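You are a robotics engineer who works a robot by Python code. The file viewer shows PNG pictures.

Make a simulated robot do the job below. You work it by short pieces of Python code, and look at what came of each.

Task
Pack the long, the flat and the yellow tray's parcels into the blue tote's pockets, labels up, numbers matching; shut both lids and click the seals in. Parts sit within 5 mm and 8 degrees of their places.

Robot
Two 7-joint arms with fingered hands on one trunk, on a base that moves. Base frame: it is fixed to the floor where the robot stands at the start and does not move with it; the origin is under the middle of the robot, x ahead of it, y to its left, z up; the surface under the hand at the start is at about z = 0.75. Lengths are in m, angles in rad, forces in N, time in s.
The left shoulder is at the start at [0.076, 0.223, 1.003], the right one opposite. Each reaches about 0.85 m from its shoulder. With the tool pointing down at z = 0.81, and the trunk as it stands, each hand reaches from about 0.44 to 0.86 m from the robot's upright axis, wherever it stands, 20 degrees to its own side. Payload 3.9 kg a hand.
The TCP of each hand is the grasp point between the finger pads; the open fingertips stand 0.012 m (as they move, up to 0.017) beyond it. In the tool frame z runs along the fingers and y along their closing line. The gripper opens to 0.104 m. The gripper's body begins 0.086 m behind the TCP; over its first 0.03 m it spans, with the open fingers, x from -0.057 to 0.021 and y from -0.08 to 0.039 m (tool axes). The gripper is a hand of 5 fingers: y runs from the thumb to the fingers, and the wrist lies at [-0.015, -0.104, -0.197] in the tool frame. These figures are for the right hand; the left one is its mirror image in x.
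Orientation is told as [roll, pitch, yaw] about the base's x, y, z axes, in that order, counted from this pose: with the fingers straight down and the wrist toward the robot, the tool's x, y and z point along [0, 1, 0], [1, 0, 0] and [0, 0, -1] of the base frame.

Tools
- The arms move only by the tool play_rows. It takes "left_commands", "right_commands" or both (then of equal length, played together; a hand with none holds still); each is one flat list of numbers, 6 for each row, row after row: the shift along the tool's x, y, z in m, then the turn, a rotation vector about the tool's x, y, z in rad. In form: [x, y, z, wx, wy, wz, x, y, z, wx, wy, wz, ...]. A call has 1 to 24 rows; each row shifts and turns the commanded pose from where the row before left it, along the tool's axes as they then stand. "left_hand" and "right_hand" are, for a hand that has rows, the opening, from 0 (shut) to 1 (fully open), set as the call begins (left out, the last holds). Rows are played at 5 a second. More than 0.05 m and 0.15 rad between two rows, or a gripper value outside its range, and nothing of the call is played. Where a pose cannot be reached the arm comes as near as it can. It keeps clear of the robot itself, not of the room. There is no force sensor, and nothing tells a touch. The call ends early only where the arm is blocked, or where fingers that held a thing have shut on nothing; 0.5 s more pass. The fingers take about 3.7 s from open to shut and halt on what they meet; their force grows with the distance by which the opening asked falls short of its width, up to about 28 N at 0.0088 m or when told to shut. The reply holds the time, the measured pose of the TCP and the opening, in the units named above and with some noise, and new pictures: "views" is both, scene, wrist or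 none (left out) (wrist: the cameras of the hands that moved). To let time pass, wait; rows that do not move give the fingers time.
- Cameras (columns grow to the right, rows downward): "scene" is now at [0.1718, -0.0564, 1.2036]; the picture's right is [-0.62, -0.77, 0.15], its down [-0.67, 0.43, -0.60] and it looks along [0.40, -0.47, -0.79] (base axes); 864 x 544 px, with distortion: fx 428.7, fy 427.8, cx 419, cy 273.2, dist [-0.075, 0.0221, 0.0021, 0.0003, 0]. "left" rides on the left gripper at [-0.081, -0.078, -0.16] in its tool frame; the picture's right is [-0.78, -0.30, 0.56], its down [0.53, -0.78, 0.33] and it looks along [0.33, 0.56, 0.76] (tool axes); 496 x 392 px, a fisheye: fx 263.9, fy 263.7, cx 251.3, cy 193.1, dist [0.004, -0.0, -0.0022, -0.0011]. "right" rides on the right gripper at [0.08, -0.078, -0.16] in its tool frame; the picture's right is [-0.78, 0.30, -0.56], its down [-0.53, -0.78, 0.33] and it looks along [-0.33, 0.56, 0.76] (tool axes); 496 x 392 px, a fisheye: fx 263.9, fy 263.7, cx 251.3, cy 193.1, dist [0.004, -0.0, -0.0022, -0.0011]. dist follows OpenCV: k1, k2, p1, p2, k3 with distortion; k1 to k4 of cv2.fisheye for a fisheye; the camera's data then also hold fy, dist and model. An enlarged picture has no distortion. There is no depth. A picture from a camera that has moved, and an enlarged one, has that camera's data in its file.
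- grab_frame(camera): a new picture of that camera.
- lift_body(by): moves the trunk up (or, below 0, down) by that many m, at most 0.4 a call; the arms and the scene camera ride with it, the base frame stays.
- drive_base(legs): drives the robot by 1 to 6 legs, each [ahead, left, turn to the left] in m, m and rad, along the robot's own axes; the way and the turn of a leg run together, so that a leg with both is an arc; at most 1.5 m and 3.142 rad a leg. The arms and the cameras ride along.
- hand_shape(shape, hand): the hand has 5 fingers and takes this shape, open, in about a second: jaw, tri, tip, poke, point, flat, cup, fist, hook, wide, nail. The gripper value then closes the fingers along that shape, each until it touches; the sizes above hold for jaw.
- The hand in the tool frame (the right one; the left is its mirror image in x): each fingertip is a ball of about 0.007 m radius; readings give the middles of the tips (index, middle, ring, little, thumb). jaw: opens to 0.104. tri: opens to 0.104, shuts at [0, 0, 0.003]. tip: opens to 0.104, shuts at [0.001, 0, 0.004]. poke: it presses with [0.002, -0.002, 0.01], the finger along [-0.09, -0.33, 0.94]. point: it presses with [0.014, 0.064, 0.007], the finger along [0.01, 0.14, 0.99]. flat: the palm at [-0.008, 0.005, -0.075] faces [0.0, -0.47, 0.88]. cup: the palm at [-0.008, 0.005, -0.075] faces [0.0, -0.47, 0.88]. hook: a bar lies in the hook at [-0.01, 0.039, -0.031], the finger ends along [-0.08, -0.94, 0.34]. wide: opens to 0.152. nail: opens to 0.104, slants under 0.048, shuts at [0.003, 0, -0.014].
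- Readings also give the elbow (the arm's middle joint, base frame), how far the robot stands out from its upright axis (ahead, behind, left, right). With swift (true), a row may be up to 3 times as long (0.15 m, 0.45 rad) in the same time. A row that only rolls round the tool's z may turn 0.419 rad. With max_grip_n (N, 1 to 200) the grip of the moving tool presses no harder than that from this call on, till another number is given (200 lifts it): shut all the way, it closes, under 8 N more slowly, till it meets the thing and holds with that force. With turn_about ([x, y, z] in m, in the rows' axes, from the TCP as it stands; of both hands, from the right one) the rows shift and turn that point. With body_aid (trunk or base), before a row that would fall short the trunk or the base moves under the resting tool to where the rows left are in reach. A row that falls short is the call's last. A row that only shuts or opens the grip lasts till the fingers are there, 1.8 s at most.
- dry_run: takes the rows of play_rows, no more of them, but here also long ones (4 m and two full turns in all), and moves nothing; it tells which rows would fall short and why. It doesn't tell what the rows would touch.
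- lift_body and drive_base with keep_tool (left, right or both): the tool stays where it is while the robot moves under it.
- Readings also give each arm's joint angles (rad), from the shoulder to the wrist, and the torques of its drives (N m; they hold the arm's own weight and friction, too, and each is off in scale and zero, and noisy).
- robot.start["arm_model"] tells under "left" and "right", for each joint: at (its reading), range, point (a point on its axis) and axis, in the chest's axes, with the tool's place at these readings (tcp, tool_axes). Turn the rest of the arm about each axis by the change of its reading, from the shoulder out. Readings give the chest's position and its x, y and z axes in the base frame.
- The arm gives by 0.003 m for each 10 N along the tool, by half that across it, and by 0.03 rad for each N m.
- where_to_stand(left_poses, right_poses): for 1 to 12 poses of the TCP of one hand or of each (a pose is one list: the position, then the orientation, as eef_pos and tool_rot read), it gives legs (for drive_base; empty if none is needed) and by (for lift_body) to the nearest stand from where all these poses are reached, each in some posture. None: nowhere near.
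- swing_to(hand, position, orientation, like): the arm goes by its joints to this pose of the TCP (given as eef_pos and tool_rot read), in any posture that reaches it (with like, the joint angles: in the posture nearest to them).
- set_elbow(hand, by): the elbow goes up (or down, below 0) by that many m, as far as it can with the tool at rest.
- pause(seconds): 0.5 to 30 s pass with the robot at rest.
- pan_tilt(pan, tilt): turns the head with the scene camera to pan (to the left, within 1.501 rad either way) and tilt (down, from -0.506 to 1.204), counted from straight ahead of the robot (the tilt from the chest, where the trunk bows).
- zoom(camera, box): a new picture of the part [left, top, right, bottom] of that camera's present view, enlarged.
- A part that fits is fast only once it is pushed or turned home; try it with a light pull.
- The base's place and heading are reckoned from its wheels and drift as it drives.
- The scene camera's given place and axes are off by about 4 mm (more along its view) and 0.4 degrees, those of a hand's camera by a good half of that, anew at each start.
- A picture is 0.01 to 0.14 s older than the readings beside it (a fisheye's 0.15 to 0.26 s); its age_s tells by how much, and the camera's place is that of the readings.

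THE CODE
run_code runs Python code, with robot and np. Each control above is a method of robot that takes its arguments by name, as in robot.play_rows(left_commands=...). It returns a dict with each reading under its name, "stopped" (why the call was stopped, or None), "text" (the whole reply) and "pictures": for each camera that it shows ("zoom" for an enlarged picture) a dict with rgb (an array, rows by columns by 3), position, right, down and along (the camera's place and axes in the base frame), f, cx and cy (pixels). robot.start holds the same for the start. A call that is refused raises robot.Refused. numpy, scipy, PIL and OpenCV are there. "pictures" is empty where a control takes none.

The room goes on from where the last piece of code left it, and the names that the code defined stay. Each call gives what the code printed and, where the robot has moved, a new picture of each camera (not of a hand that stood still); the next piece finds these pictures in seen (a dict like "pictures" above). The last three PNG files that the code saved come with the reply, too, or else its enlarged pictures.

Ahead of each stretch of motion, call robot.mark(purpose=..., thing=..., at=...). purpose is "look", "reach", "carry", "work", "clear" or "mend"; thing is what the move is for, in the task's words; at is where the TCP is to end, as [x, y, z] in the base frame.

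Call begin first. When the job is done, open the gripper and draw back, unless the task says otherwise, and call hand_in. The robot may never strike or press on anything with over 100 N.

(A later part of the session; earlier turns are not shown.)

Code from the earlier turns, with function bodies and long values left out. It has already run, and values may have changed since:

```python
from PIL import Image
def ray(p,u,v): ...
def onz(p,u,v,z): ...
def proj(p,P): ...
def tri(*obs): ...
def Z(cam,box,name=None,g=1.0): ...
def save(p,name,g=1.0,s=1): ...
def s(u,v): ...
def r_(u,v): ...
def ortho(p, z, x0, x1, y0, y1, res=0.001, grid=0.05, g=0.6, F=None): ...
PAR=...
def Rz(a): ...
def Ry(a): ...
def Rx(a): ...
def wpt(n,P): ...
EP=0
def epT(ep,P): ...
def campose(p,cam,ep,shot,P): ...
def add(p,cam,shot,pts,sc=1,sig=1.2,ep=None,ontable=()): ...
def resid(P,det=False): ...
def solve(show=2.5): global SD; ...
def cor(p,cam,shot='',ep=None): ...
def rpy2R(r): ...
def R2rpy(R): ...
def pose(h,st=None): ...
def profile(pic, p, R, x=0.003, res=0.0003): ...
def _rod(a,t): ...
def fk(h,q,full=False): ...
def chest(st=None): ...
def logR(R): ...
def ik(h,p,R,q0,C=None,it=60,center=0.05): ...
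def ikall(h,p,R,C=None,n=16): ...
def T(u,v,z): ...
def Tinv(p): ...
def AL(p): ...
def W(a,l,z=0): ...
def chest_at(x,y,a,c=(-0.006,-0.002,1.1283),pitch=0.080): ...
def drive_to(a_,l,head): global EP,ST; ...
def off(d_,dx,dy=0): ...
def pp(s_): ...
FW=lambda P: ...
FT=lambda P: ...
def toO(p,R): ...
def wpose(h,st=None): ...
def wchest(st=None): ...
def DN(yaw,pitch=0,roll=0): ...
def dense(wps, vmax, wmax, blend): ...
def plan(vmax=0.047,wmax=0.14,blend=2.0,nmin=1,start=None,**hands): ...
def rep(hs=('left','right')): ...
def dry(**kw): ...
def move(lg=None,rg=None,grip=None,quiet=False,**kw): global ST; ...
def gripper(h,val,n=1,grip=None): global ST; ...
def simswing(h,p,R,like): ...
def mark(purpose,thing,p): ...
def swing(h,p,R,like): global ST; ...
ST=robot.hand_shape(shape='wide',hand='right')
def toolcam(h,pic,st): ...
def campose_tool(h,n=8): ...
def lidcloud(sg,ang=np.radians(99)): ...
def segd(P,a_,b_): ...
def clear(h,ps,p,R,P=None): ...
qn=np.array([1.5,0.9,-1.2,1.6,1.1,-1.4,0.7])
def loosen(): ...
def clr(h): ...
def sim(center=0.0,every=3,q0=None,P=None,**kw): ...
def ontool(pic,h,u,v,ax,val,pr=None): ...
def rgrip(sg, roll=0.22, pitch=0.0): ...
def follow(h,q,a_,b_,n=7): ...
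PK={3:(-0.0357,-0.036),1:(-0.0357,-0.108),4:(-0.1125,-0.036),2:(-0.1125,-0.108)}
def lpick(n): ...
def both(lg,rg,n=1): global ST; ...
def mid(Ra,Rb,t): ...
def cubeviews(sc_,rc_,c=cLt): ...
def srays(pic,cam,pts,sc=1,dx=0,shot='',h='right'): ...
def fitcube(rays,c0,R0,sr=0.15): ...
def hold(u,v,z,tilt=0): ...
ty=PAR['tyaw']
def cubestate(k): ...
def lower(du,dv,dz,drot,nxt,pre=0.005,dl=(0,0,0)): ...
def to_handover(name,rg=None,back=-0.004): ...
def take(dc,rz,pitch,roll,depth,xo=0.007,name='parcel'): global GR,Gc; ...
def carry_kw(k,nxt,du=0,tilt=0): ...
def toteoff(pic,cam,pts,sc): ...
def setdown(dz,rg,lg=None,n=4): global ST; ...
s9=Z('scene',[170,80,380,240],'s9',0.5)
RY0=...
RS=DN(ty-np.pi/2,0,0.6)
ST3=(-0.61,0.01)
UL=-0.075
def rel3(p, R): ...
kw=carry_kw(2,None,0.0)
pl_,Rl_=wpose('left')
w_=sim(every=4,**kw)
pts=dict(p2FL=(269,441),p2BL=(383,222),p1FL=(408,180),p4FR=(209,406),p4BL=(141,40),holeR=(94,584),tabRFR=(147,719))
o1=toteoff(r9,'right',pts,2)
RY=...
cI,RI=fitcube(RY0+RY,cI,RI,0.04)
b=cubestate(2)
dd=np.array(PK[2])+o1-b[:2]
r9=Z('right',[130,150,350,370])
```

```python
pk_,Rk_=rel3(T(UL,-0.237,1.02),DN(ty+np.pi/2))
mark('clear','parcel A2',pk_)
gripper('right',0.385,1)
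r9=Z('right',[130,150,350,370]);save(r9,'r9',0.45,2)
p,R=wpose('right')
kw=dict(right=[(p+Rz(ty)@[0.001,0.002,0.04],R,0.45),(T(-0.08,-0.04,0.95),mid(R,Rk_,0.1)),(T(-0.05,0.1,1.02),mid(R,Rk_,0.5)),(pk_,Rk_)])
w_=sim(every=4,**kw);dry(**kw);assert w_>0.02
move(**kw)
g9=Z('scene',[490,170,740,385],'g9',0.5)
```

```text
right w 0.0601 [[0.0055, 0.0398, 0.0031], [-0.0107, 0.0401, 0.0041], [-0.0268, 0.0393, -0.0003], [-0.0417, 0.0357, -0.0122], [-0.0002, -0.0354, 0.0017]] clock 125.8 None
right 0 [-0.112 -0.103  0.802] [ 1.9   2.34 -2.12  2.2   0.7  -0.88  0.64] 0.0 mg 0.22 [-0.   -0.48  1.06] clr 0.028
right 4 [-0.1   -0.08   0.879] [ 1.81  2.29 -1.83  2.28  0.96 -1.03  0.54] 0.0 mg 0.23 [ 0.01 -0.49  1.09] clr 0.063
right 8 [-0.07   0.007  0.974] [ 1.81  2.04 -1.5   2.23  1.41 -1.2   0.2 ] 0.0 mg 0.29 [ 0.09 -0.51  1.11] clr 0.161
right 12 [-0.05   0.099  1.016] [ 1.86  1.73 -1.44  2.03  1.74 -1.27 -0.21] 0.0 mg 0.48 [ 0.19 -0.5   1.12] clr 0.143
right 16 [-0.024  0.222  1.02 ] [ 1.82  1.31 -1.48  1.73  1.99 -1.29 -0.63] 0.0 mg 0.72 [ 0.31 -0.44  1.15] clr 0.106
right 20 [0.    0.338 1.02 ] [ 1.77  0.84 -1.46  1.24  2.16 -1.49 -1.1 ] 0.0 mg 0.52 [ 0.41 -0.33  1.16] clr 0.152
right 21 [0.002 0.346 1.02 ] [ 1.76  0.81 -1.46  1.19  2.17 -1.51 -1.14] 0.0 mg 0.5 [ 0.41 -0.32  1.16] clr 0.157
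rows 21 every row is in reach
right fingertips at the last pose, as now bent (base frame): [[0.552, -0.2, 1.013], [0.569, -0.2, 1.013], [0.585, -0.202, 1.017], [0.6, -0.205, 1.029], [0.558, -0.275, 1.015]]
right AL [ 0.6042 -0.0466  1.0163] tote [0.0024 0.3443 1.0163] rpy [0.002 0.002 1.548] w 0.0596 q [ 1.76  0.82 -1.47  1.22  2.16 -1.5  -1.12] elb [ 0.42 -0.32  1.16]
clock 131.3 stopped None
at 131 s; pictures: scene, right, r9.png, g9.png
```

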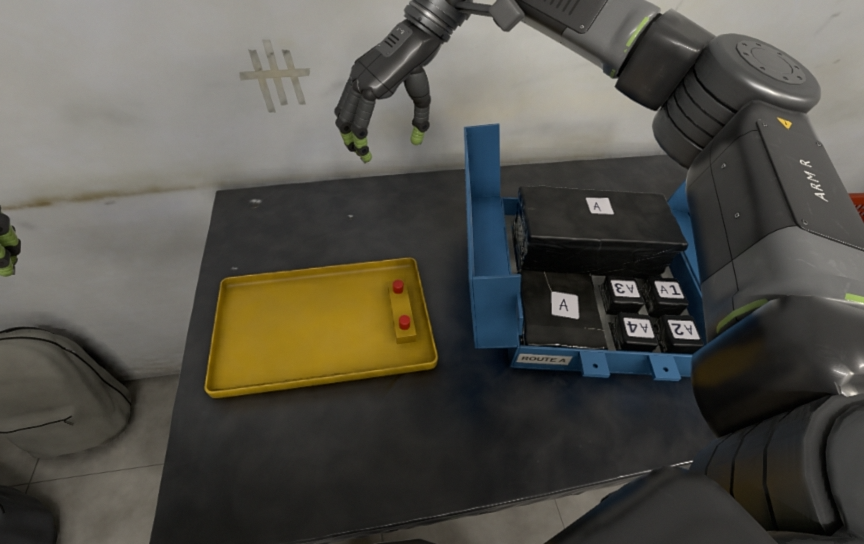

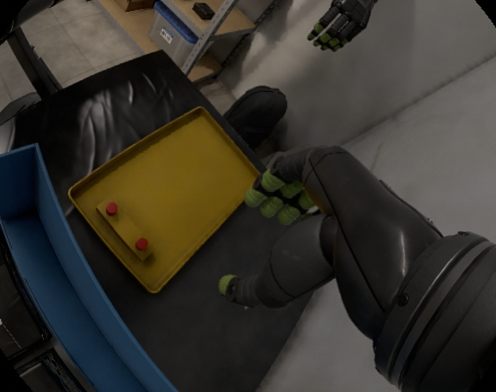

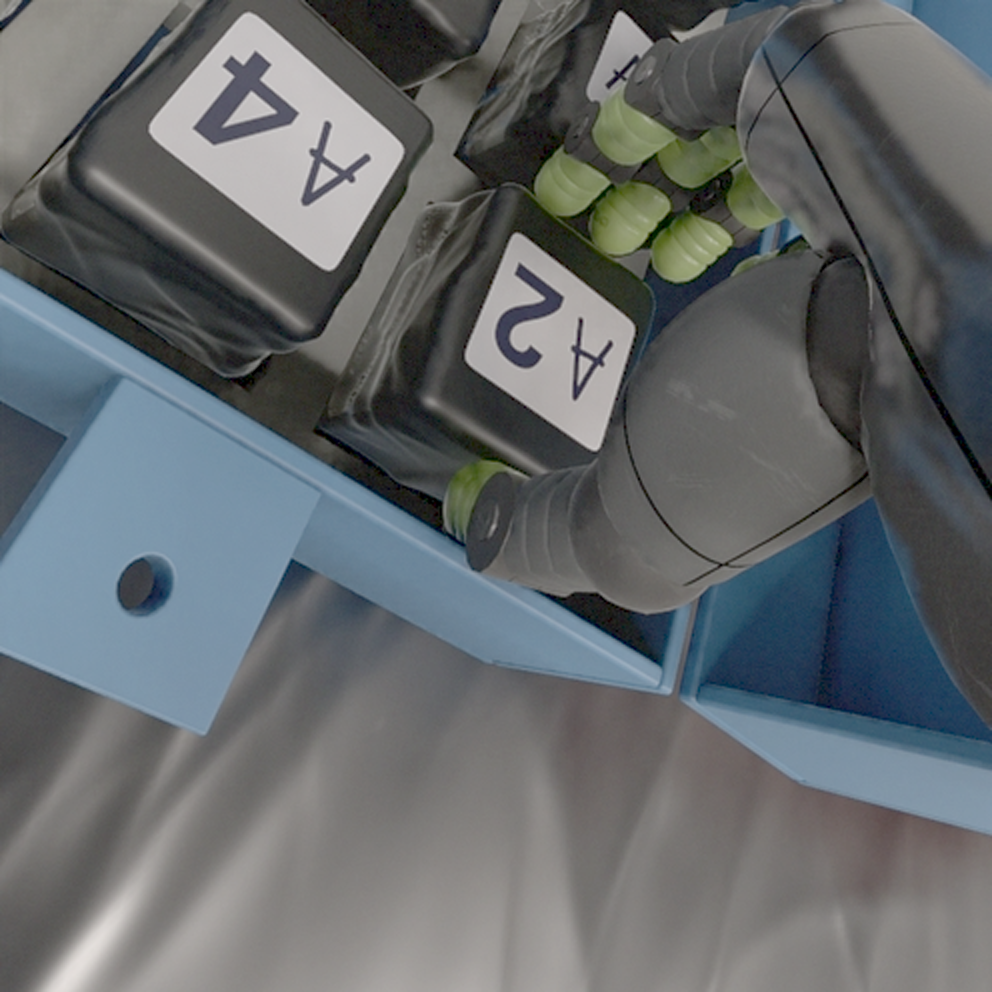

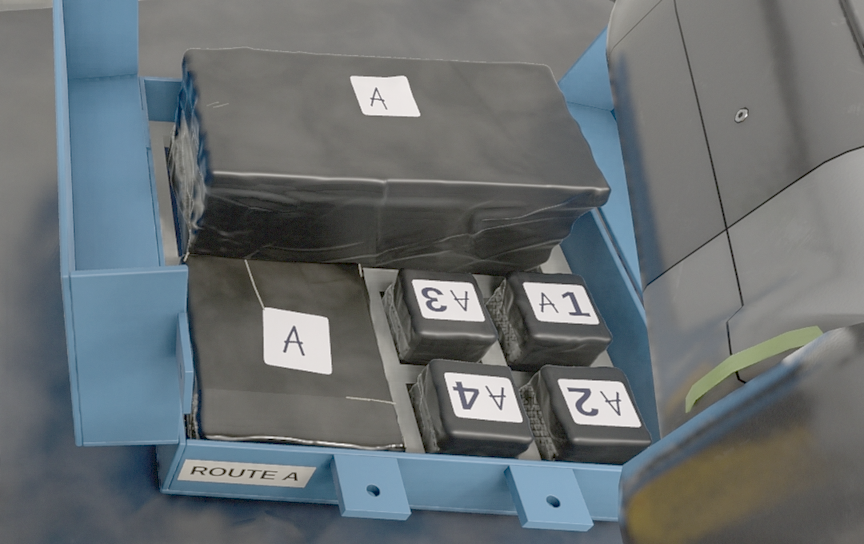

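```python
mark('reach','left lid',T(UL,0.237,0.945))
robot.pan_tilt(pan=0.1,tilt=0.78)
a_,l,_=AL(T(*ST3,0));drive_to(a_,l,ty)
rep()
g10=Z('scene',[350,160,590,400],'g10',0.5)
```

```text
stopped None [-0.1428, -0.205, -0.573]
left AL [ 0.5054 -0.148   1.0102] tote [-0.0704  0.2229  1.0102] rpy [-0.002  0.005 -2.151] w 0.0656 q [ 1.96  0.78 -1.84  1.24 -0.76  1.34  1.94] elb [0.29 0.13 1.2 ]
right AL [ 0.3899 -0.6075  1.0165] tote [-0.0765 -0.2509  1.0165] rpy [0.008 0.003 0.987] w 0.0596 q [ 1.76  0.82 -1.47  1.22  2.17 -1.5  -1.13] elb [ 0.09 -0.74  1.16]
clock 135.3 stopped None
at 135 s; pictures: scene, right, left, g10.png
```

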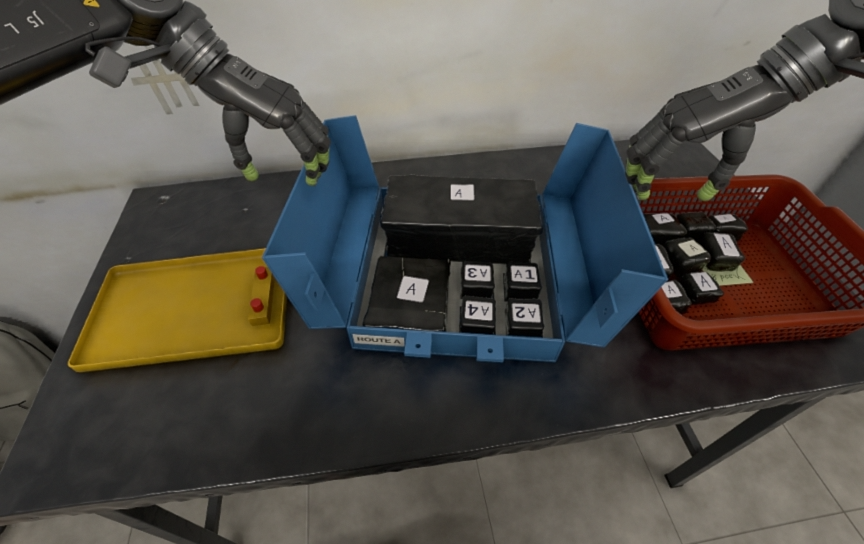

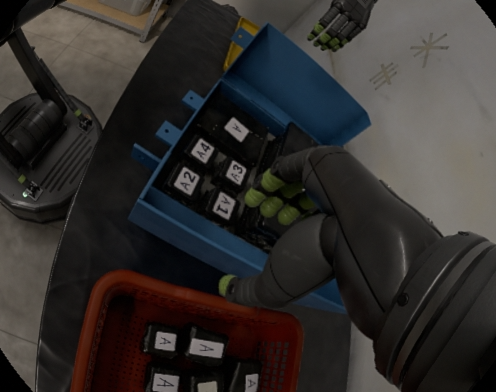

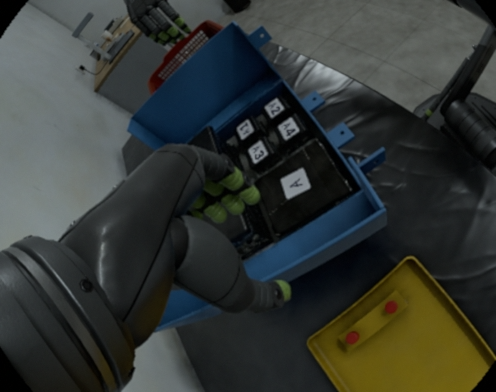

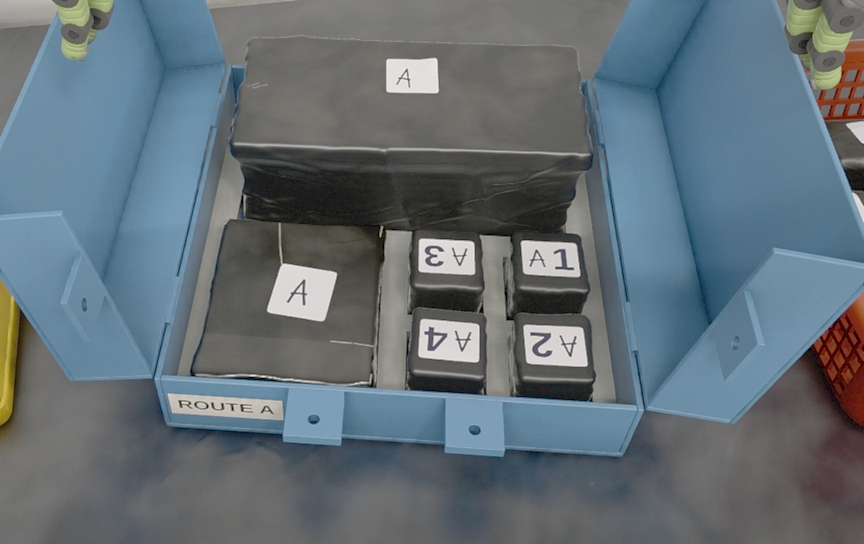

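```python
r10=Z('right',[140,70,275,230]);save(r10,'r10',0.5,2)
l10=Z('left',[225,80,375,225]);save(l10,'l10',0.5,2)
f10=Z('scene',[235,235,560,375],'f10',0.6)
```

```text
at 135 s; pictures: r10.png, l10.png, f10.png
```

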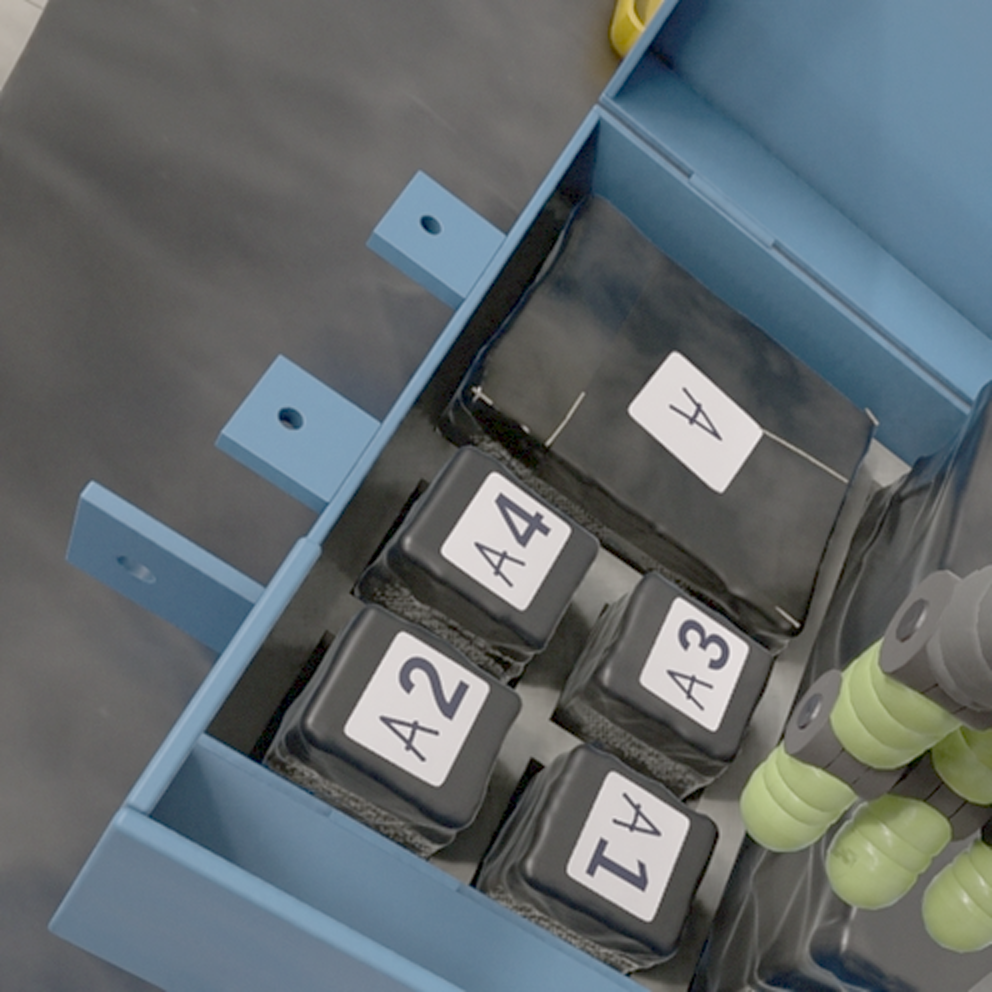

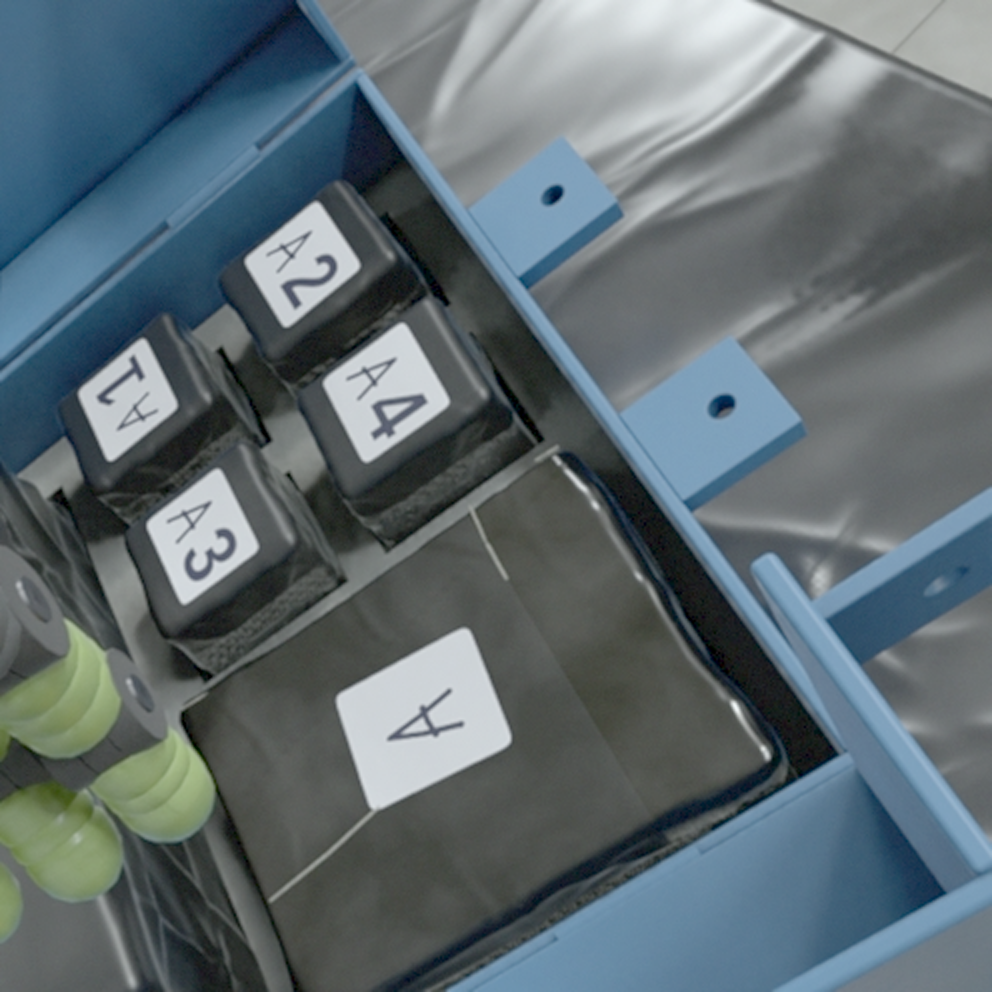

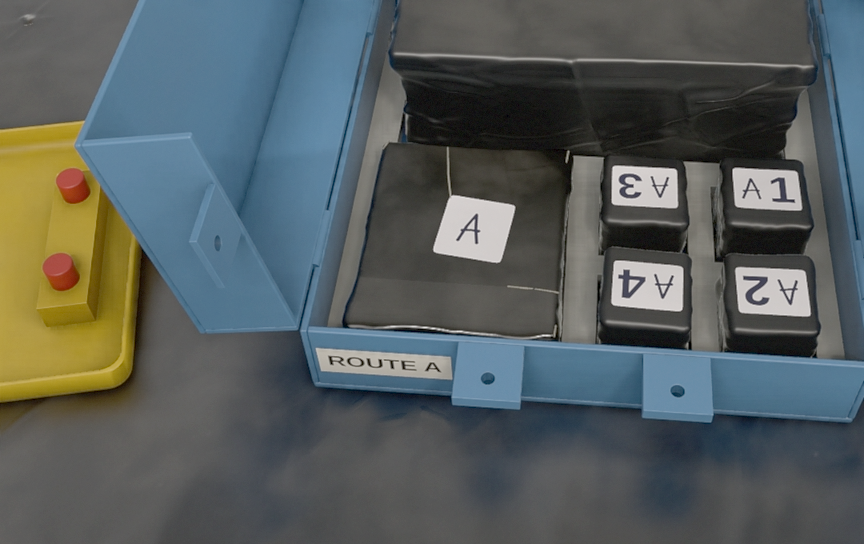

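```python
add(g10,'scene',15,dict(holeL=(314,419),holeR=(475,430),tabLFL=(284,435),tabLFR=(342,438),tabRFL=(445,446),tabRFR=(505,450),c3=(447,256),c1=(551,258),c4=(448,341),c2=(554,345),cf=(303,292)))
add(f10,'scene',15,dict(holeL=(488,379),holeR=(678,391),seal1=(70,179),seal2=(58,265),hFL=(37,309),hFR=(88,304),spot1=(28,20),c3=(645,187),c1=(767,189),c4=(648,286),c2=(773,291),cf=(475,229)))
add(r10,'right',15,dict(holeL=(430,224),holeR=(290,418),tabLFL=(420,170),tabLFR=(373,232),tabRFL=(280,354),tabRFR=(221,434),c4=(505,541),c2=(416,709),c3=(693,664),c1=(628,847),cf=(695,423),p4FL=(421,479),p2FL=(329,629),p1FL=(533,756)),2,0.9)
add(l10,'left',15,dict(holeL=(722,406),holeR=(553,195),tabLFL=(803,422),tabLFR=(734,337),tabRFL=(619,203),tabRFR=(564,138),c2=(302,264),c1=(128,399),c4=(386,391),c3=(202,536),cf=(424,718),p4FL=(544,441),p3FL=(348,581),p1FL=(272,443),p2FR=(388,213)),2,0.9)
loosen();solve();ty=PAR['tyaw']
pp('tx ty tyaw zf zr zt ztab e3_x e3_y e3_a uh vhL vhR seal1_z hBL_z')
for k in(1,2,3,4):
    X=Tinv(wpt(f'c{k}',PAR));print(k,X,'label minus pocket centre mm',((X[:2]-PK[k])*1000).round(1))
X=Tinv(wpt('cf',PAR));print('flat',X,(X[:2]+[-0.0027,0.0031]-[-0.0727,0.0754])*1000)
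c_=cor(g10,'scene',15)
for z in(0.855,0.857): X=Tinv(onz(c_,412,76,z));print('long',X,(X[:2]+[-0.0197,0.0012]-[0.0795,0])*1000)
print('long label by two stands',Tinv(tri((c_,412,76),(cor(g9,'scene','',2),384.5,96))[0]))
Image.fromarray(ortho(c_,0.856,-0.02,0.18,-0.17,0.17,0.0004,0.01,0.5,FT)).save('o.png')
def onu(pic,u_,v_,uu):
    o_,d_=ray(pic,u_,v_);ot_=Tinv(o_);dt=Rz(-ty)@d_;return ot_+dt*(uu-ot_[0])/dt[0]
c2_=cor(f10,'scene',15)
print('L lid',[onu(c2_,*x,-0.164) for x in[(77,146),(191,136),(201,334),(300,330)]])
S10=cor(seen['scene'],'scene',15)
print('R lid',onu(S10,666,276,-0.164),[onu(c_,*x,-0.164) for x in[(773,252),(733,424),(646,410)]])
rep()
```

```text
rms mm 0.64 [('scene8', 'tabLFL', np.float64(1.5))]
scene [ 2.7313  2.8331  6.2883  3.9289 -2.9923  7.9819]
left [-2.4006  0.1093 -0.6021 -2.5792  2.9349  0.0981]
right [-0.4936  0.8867 -5.1339  1.8106  0.9763  1.645 ]
{'tx': 0.367, 'ty': -0.5332, 'tyaw': -0.5718, 'zf': 0.7699, 'zr': 0.8114, 'zt': 0.8117, 'ztab': 0.7519, 'e3_x': 0.0047, 'e3_y': 0.0058, 'e3_a': -0.0128, 'uh': -0.1852, 'vhL': 0.0499, 'vhR': -0.0496, 'seal1_z': 0.7906, 'hBL_z': 0.7738}
1 [-0.0341 -0.109   0.8031] label minus pocket centre mm [ 1.6 -1. ]
2 [-0.1111 -0.1062  0.8029] label minus pocket centre mm [1.4 1.8]
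3 [-0.0374 -0.0344  0.8029] label minus pocket centre mm [-1.7  1.6]
4 [-0.1125 -0.0356  0.8029] label minus pocket centre mm [-0.   0.4]
flat [-0.0714  0.0677  0.7945] [-1.4454 -4.5843]
long [ 0.1026 -0.0036  0.855 ] [ 3.3511 -2.3915]
long [ 0.1    -0.0035  0.857 ] [ 0.8177 -2.3168]
long label by two stands [ 0.0985 -0.0035  0.8583]
L lid [array([-0.164 ,  0.2371,  0.9556]), array([-0.164 ,  0.1816,  0.9662]), array([-0.164 ,  0.2121,  0.8041]), array([-0.164 ,  0.1547,  0.8143])]
R lid [-0.164  -0.2344  0.9601] [array([-0.164 , -0.182 ,  0.9642]), array([-0.164 , -0.2119,  0.8027]), array([-0.164 , -0.1561,  0.8126])]
left AL [ 0.5071 -0.1433  1.0102] tote [-0.0707  0.2277  1.0102] rpy [-0.002  0.005 -2.157] w 0.0656 q [ 1.96  0.78 -1.84  1.24 -0.76  1.34  1.94] elb [0.29 0.13 1.2 ]
right AL [ 0.3891 -0.6022  1.0165] tote [-0.0793 -0.246   1.0165] rpy [0.008 0.003 0.981] w 0.0596 q [ 1.76  0.82 -1.47  1.22  2.17 -1.5  -1.13] elb [ 0.09 -0.74  1.16]
clock 135.3 stopped None
at 135 s; pictures: o.png
```

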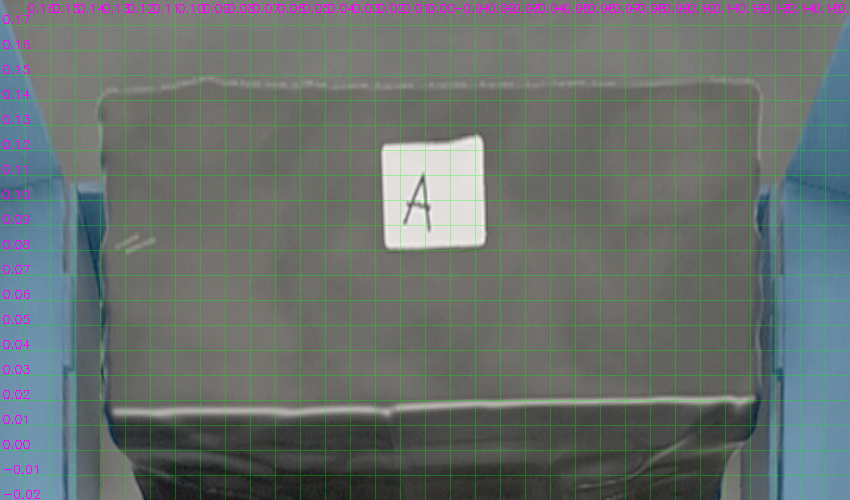

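```python
Image.fromarray(np.hstack([ortho(c,0.794,-0.165,0.02,-0.005,0.155,0.0003,0.01,0.45,FT) for c in(cor(f10,'scene',15),cor(l10,'left',15),cor(r10,'right',15))])).save('o.png')
HV,HZ=0.1545,0.8135
def lidpt(w,h,th): return np.array([w*np.cos(th)-h*np.sin(th),w*np.sin(th)+h*np.cos(th)])
def interval(c,ph,hy=0.0225):
    y=np.array([np.cos(ph),-np.sin(ph)]);z=np.array([-np.sin(ph),-np.cos(ph)])
    def chain(L): return np.vstack([[c+(a_[0]+(b_[0]-a_[0])*t)*y+(a_[1]+(b_[1]-a_[1])*t)*z for t in np.linspace(0,1,8)] for a_,b_ in zip(L[:-1],L[1:])])
    th_=chain([(-hy,0.003),(-hy-0.0105,-0.016)]);fi=np.vstack([chain([(hy,0.004),(hy+0.0085,-0.010),(hy+0.014,-0.035)]),chain([(hy,-0.012),(hy+0.008,-0.025)])])
    out=[]
    for P,r in((th_,0.008),(fi,0.007)):
        hit=[]
        for d_ in np.arange(0,110,0.25):
            t=np.radians(d_);w=P@[np.cos(t),np.sin(t)];h=P@[-np.sin(t),np.cos(t)]
            if (np.hypot(np.maximum(w-0.154,0),np.maximum(np.abs(h-0.0565)-0.0015,0))<r).any(): hit.append(d_)
        out.append((min(hit),max(hit)) if hit else None)
    return out,(c+hy*y+0.004*z),(c-hy*y+0.003*z)
def lidpose(d_):
    f=(100-d_)/100;return lidpt(0.146-0.003*f,0.058+0.006*f,np.radians(d_)),0.75*f
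for d_ in(100,85,70,55,40,25,15,10,5,0):
    c,ph=lidpose(d_);iv,ft,tt=interval(c,ph);print(d_,c,round(ph,2),[tuple(map(float,x)) if x else x for x in iv],'finger',ft,np.linalg.norm(ft).round(4),'thumb',tt)
```

```text
100 [-0.0825  0.1337] 0.0 [(105.75, 109.75), (83.75, 95.0)] finger [-0.06    0.1297] 0.1429 thumb [-0.105   0.1307]
85 [-0.046   0.1501] 0.11 [(91.25, 97.75), (70.75, 80.5)] finger [-0.0241  0.1436] 0.1456 thumb [-0.0687  0.1497]
70 [-0.0066  0.1568] 0.22 [(76.5, 83.5), (57.25, 66.25)] finger [0.0145 0.1479] 0.1486 thumb [-0.0292  0.1589]
55 [0.0332 0.1533] 0.34 [(61.5, 69.5), (43.75, 51.75)] finger [0.0532 0.1421] 0.1517 thumb [0.011  0.1579]
40 [0.0709 0.1399] 0.45 [(46.5, 55.75), (30.0, 36.5)] finger [0.0894 0.1265] 0.1549 thumb [0.0493 0.147 ]
25 [0.1039 0.1174] 0.56 [(31.0, 42.5), (16.0, 22.5)] finger [0.1208 0.102 ] 0.1581 thumb [0.0832 0.1269]
15 [0.1222 0.0981] 0.64 [(20.75, 33.75), (6.75, 13.0)] finger [0.1379 0.0815] 0.1602 thumb [0.1024 0.1091]
10 [0.1301 0.0873] 0.68 [(15.5, 29.25), (2.25, 8.5)] finger [0.1452 0.0701] 0.1612 thumb [0.1107 0.099 ]
5 [0.1371 0.0759] 0.71 [(10.25, 24.75), (0.0, 3.75)] finger [0.1515 0.0582] 0.1623 thumb [0.1181 0.0884]
0 [0.143 0.064] 0.75 [(5.0, 20.25), None] finger [0.1567 0.0457] 0.1633 thumb [0.1245 0.0771]
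at 135 s; pictures: o.png
```

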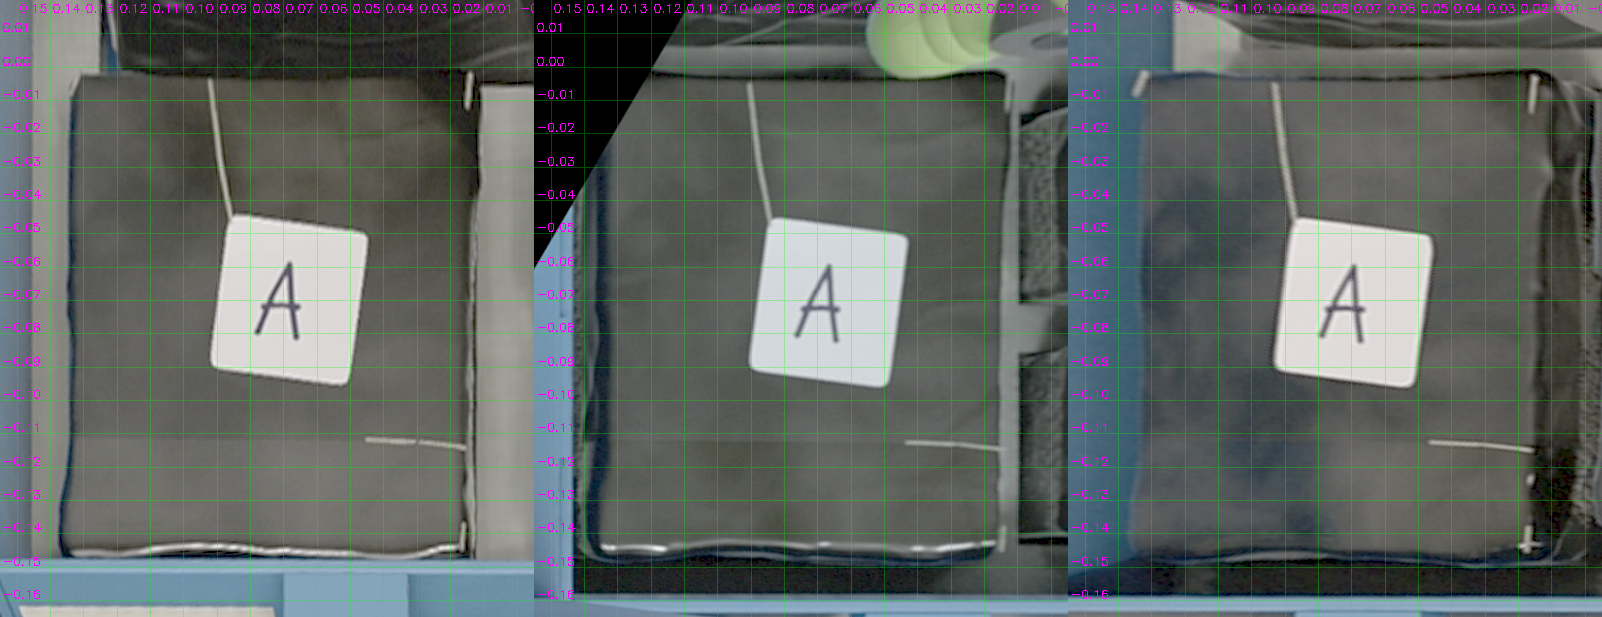

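```python
def lidwp(sg,d_,out=0,up=0,k=1):
    c,ph=lidpose(d_);return (T(UL,sg*(HV-c[0]-out),HZ+c[1]+up),DN(ty-sg*np.pi/2,ph),k)
arcL=[lidwp(1,d_,k=0.6) for d_ in(90,80,70,60,50,40,30,20,10)]+[lidwp(1,3,0.004,k=0.3)]
far=np.array([[9.,9,9]])
sim(left=[lidwp(1,100)]+arcL,P=far)
sim(right=[lidwp(-1,d_) for d_ in(100,80,60,40,20,10)],P=far)
mark('reach','left lid',lidwp(1,100)[0])
move(left=[(lidwp(1,100,up=0.035)[:2])+(0.4,),lidwp(1,100,k=0.35)],right=[(lidwp(-1,100,up=0.035)[:2])+(0.4,),lidwp(-1,100,k=0.35)],lg=0.29,rg=0.2,blend=1.4)
print(ST['left_fingertips'],ST['right_fingertips'])
a=Z('scene',[215,120,385,290],'a',0.6);b=Z('scene',[570,130,740,300],'b',0.6)
```

```text
left 0 [-0.071  0.228  1.01 ] [ 1.96  0.77 -1.84  1.23 -0.76  1.34  1.94] 0.0 mg 0.67 [0.3  0.13 1.2 ] clr 14.658
left 3 [-0.075  0.222  0.957] [ 1.89  0.78 -1.88  1.31 -0.82  1.22  1.95] 0.0 mg 0.69 [0.3  0.13 1.18] clr 14.664
left 6 [-0.075  0.147  0.969] [ 1.99  0.54 -1.96  1.33 -0.94  1.2   2.22] 0.0 mg 0.61 [0.32 0.06 1.22] clr 14.693
left 9 [-0.075  0.071  0.945] [ 1.99  0.22 -2.04  1.2  -1.01  1.24  2.41] 0.0 mg 0.53 [ 0.33 -0.04  1.23] clr 14.765
left 12 [-0.075  0.02   0.895] [ 1.89 -0.07 -2.12  0.96 -1.06  1.31  2.47] 0.0 mg 0.34 [ 0.32 -0.14  1.19] clr 14.859
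left 14 [-0.075  0.011  0.885] [ 1.86 -0.12 -2.14  0.9  -1.07  1.33  2.47] 0.0 mg 0.28 [ 0.31 -0.15  1.18] clr 14.879
right 0 [-0.079 -0.246  1.016] [ 1.76  0.82 -1.47  1.21  2.17 -1.5  -1.13] 0.0 mg 0.5 [ 0.08 -0.73  1.16] clr 15.255
right 3 [-0.075 -0.217  0.96 ] [ 1.69  0.78 -1.52  1.27  2.09 -1.38 -1.11] 0.0 mg 0.62 [ 0.1  -0.72  1.14] clr 15.256
right 6 [-0.075 -0.092  0.953] [ 1.81  0.38 -1.68  1.25  1.87 -1.4  -0.73] 0.0 mg 0.6 [ 0.18 -0.63  1.17] clr 15.096
right 9 [-0.075 -0.024  0.901] [ 1.76  0.04 -1.81  1.01  1.77 -1.45 -0.64] 0.0 mg 0.44 [ 0.23 -0.53  1.16] clr 15.022
left AL [ 0.5022 -0.1343  0.9479] tote [-0.0775  0.2354  0.9479] rpy [-0.001 -0.002 -2.142] w 0.0296 q [ 1.86  0.83 -1.85  1.31 -0.79  1.23  1.9 ] elb [0.29 0.14 1.17]
right AL [ 0.3961 -0.5964  0.9472] tote [-0.0738 -0.2387  0.9472] rpy [-0.001  0.003  0.992] w 0.0294 q [ 1.62  0.82 -1.46  1.24  2.12 -1.39 -1.19] elb [ 0.09 -0.74  1.12]
clock 137.7 stopped None
[[-0.0055, 0.022, 0.0041], [0.0115, 0.022, 0.0035], [0.0269, 0.0217, 0.0005], [0.0426, 0.0254, -0.0119], [-0.0003, -0.0227, 0.0031]] [[0.0058, 0.0219, 0.0038], [-0.0107, 0.0212, 0.0044], [-0.0282, 0.0228, 0.0004], [-0.0414, 0.0247, -0.0116], [0.0005, -0.0232, 0.0031]]
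at 138 s; pictures: scene, right, left, a.png, b.png
```

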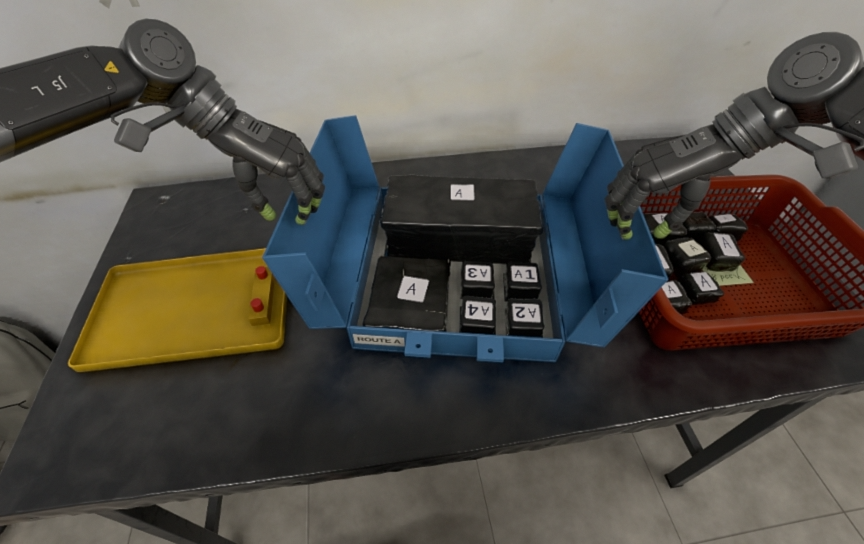

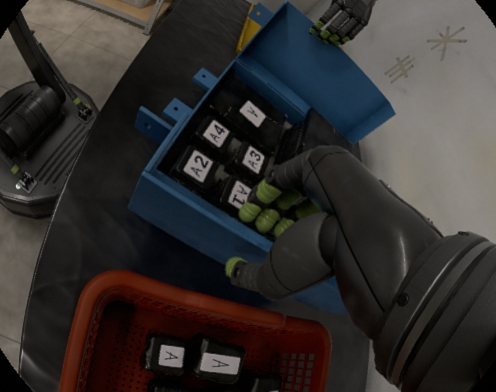

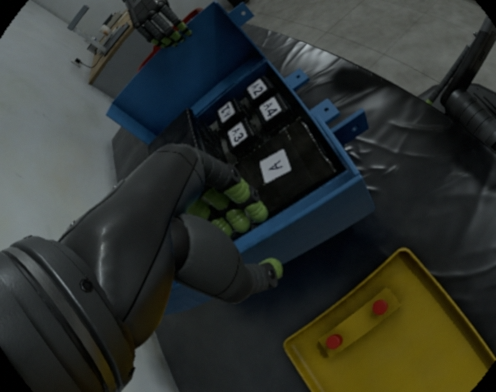

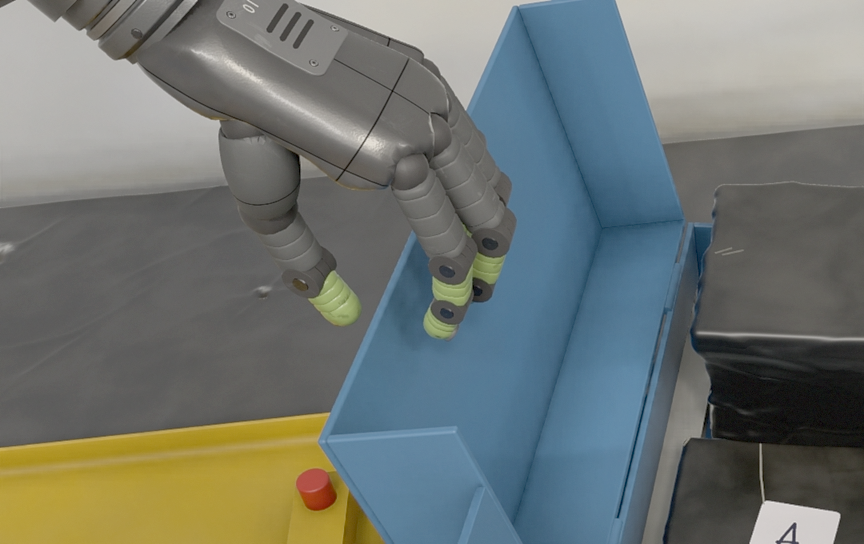

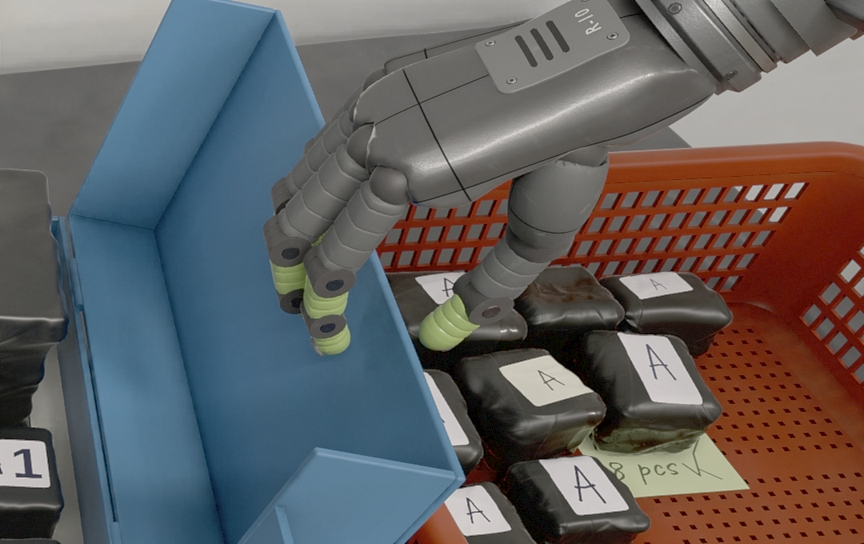

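```python
def lidpose(d_):
    f=(100-d_)/100;return lidpt(0.1425,0.058+0.006*f,np.radians(d_)),0.75*f
mark('work','left lid',lidwp(1,3)[0])
move(left=[lidwp(1,d_,k=0.5) for d_ in(90,80,70,60,50,40,30,20)],blend=1.2)
print(ST['left_fingertips'])
a=Z('scene',[310,170,560,380],'a',0.6)
```

```text
left AL [ 0.4592 -0.3233  0.9215] tote [-0.0757  0.0416  0.9215] rpy [ 0.004  0.603 -2.135] w 0.0314 q [ 1.95  0.08 -2.07  1.11 -1.05  1.27  2.47] elb [ 0.32 -0.09  1.21]
clock 140.4 stopped None
[[-0.0055, 0.022, 0.0041], [0.0115, 0.022, 0.0035], [0.0269, 0.0234, 0.0014], [0.0426, 0.0254, -0.0119], [0.0012, -0.0235, 0.0028]]
at 140 s; pictures: scene, left, a.png
```

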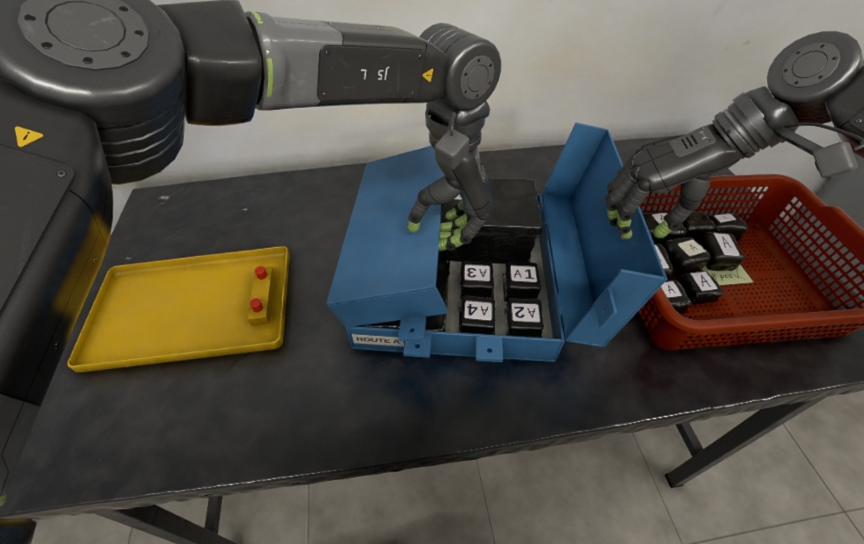

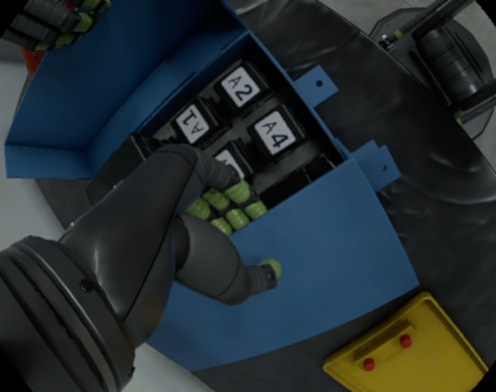

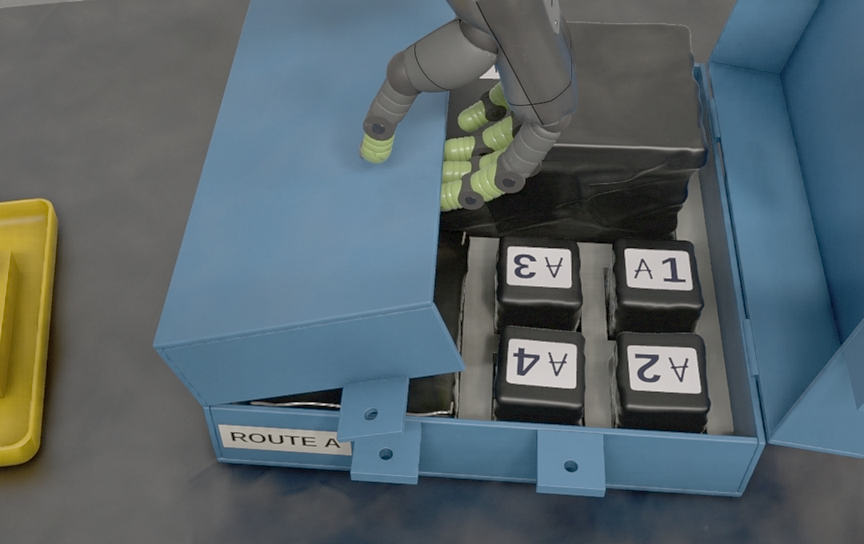

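```python
move(left=[lidwp(1,10,k=0.45),lidwp(1,3,0.003,k=0.3),lidwp(1,3,0.018,k=0.3),lidwp(1,3,0.022,0.04,k=0.6),(T(UL,0.04,0.95),DN(ty-np.pi/2,0.55,0.1))],blend=1.0)
a=Z('scene',[310,170,560,380],'a',0.6)
mark('reach','seal',wpt('seal2',PAR))
ST=robot.hand_shape(shape='tip',hand='left');print(ST['left_fingertips'],ST['left_gripper_width'],ST['clock'])
b=Z('scene',[350,90,540,260],'b',0.55)
c=Z('right',[190,20,330,140]);save(c,'c',0.5,2)
```

```text
left AL [ 0.4604 -0.3263  0.9514] tote [-0.0738  0.039   0.9514] rpy [ 0.094  0.547 -2.148] w 0.0314 q [ 1.84  0.2  -1.73  1.23 -1.37  1.4   2.53] elb [ 0.33 -0.06  1.19]
clock 142.6 stopped None
[[0.0002, 0.0578, 0.0013], [0.0086, -0.0029, -0.0425], [0.0257, -0.0074, -0.0514], [0.0355, -0.0082, -0.0575], [0.0005, -0.0575, 0.0019]] 0.0993 143.5
at 144 s; pictures: scene, left, a.png, b.png, c.png
```

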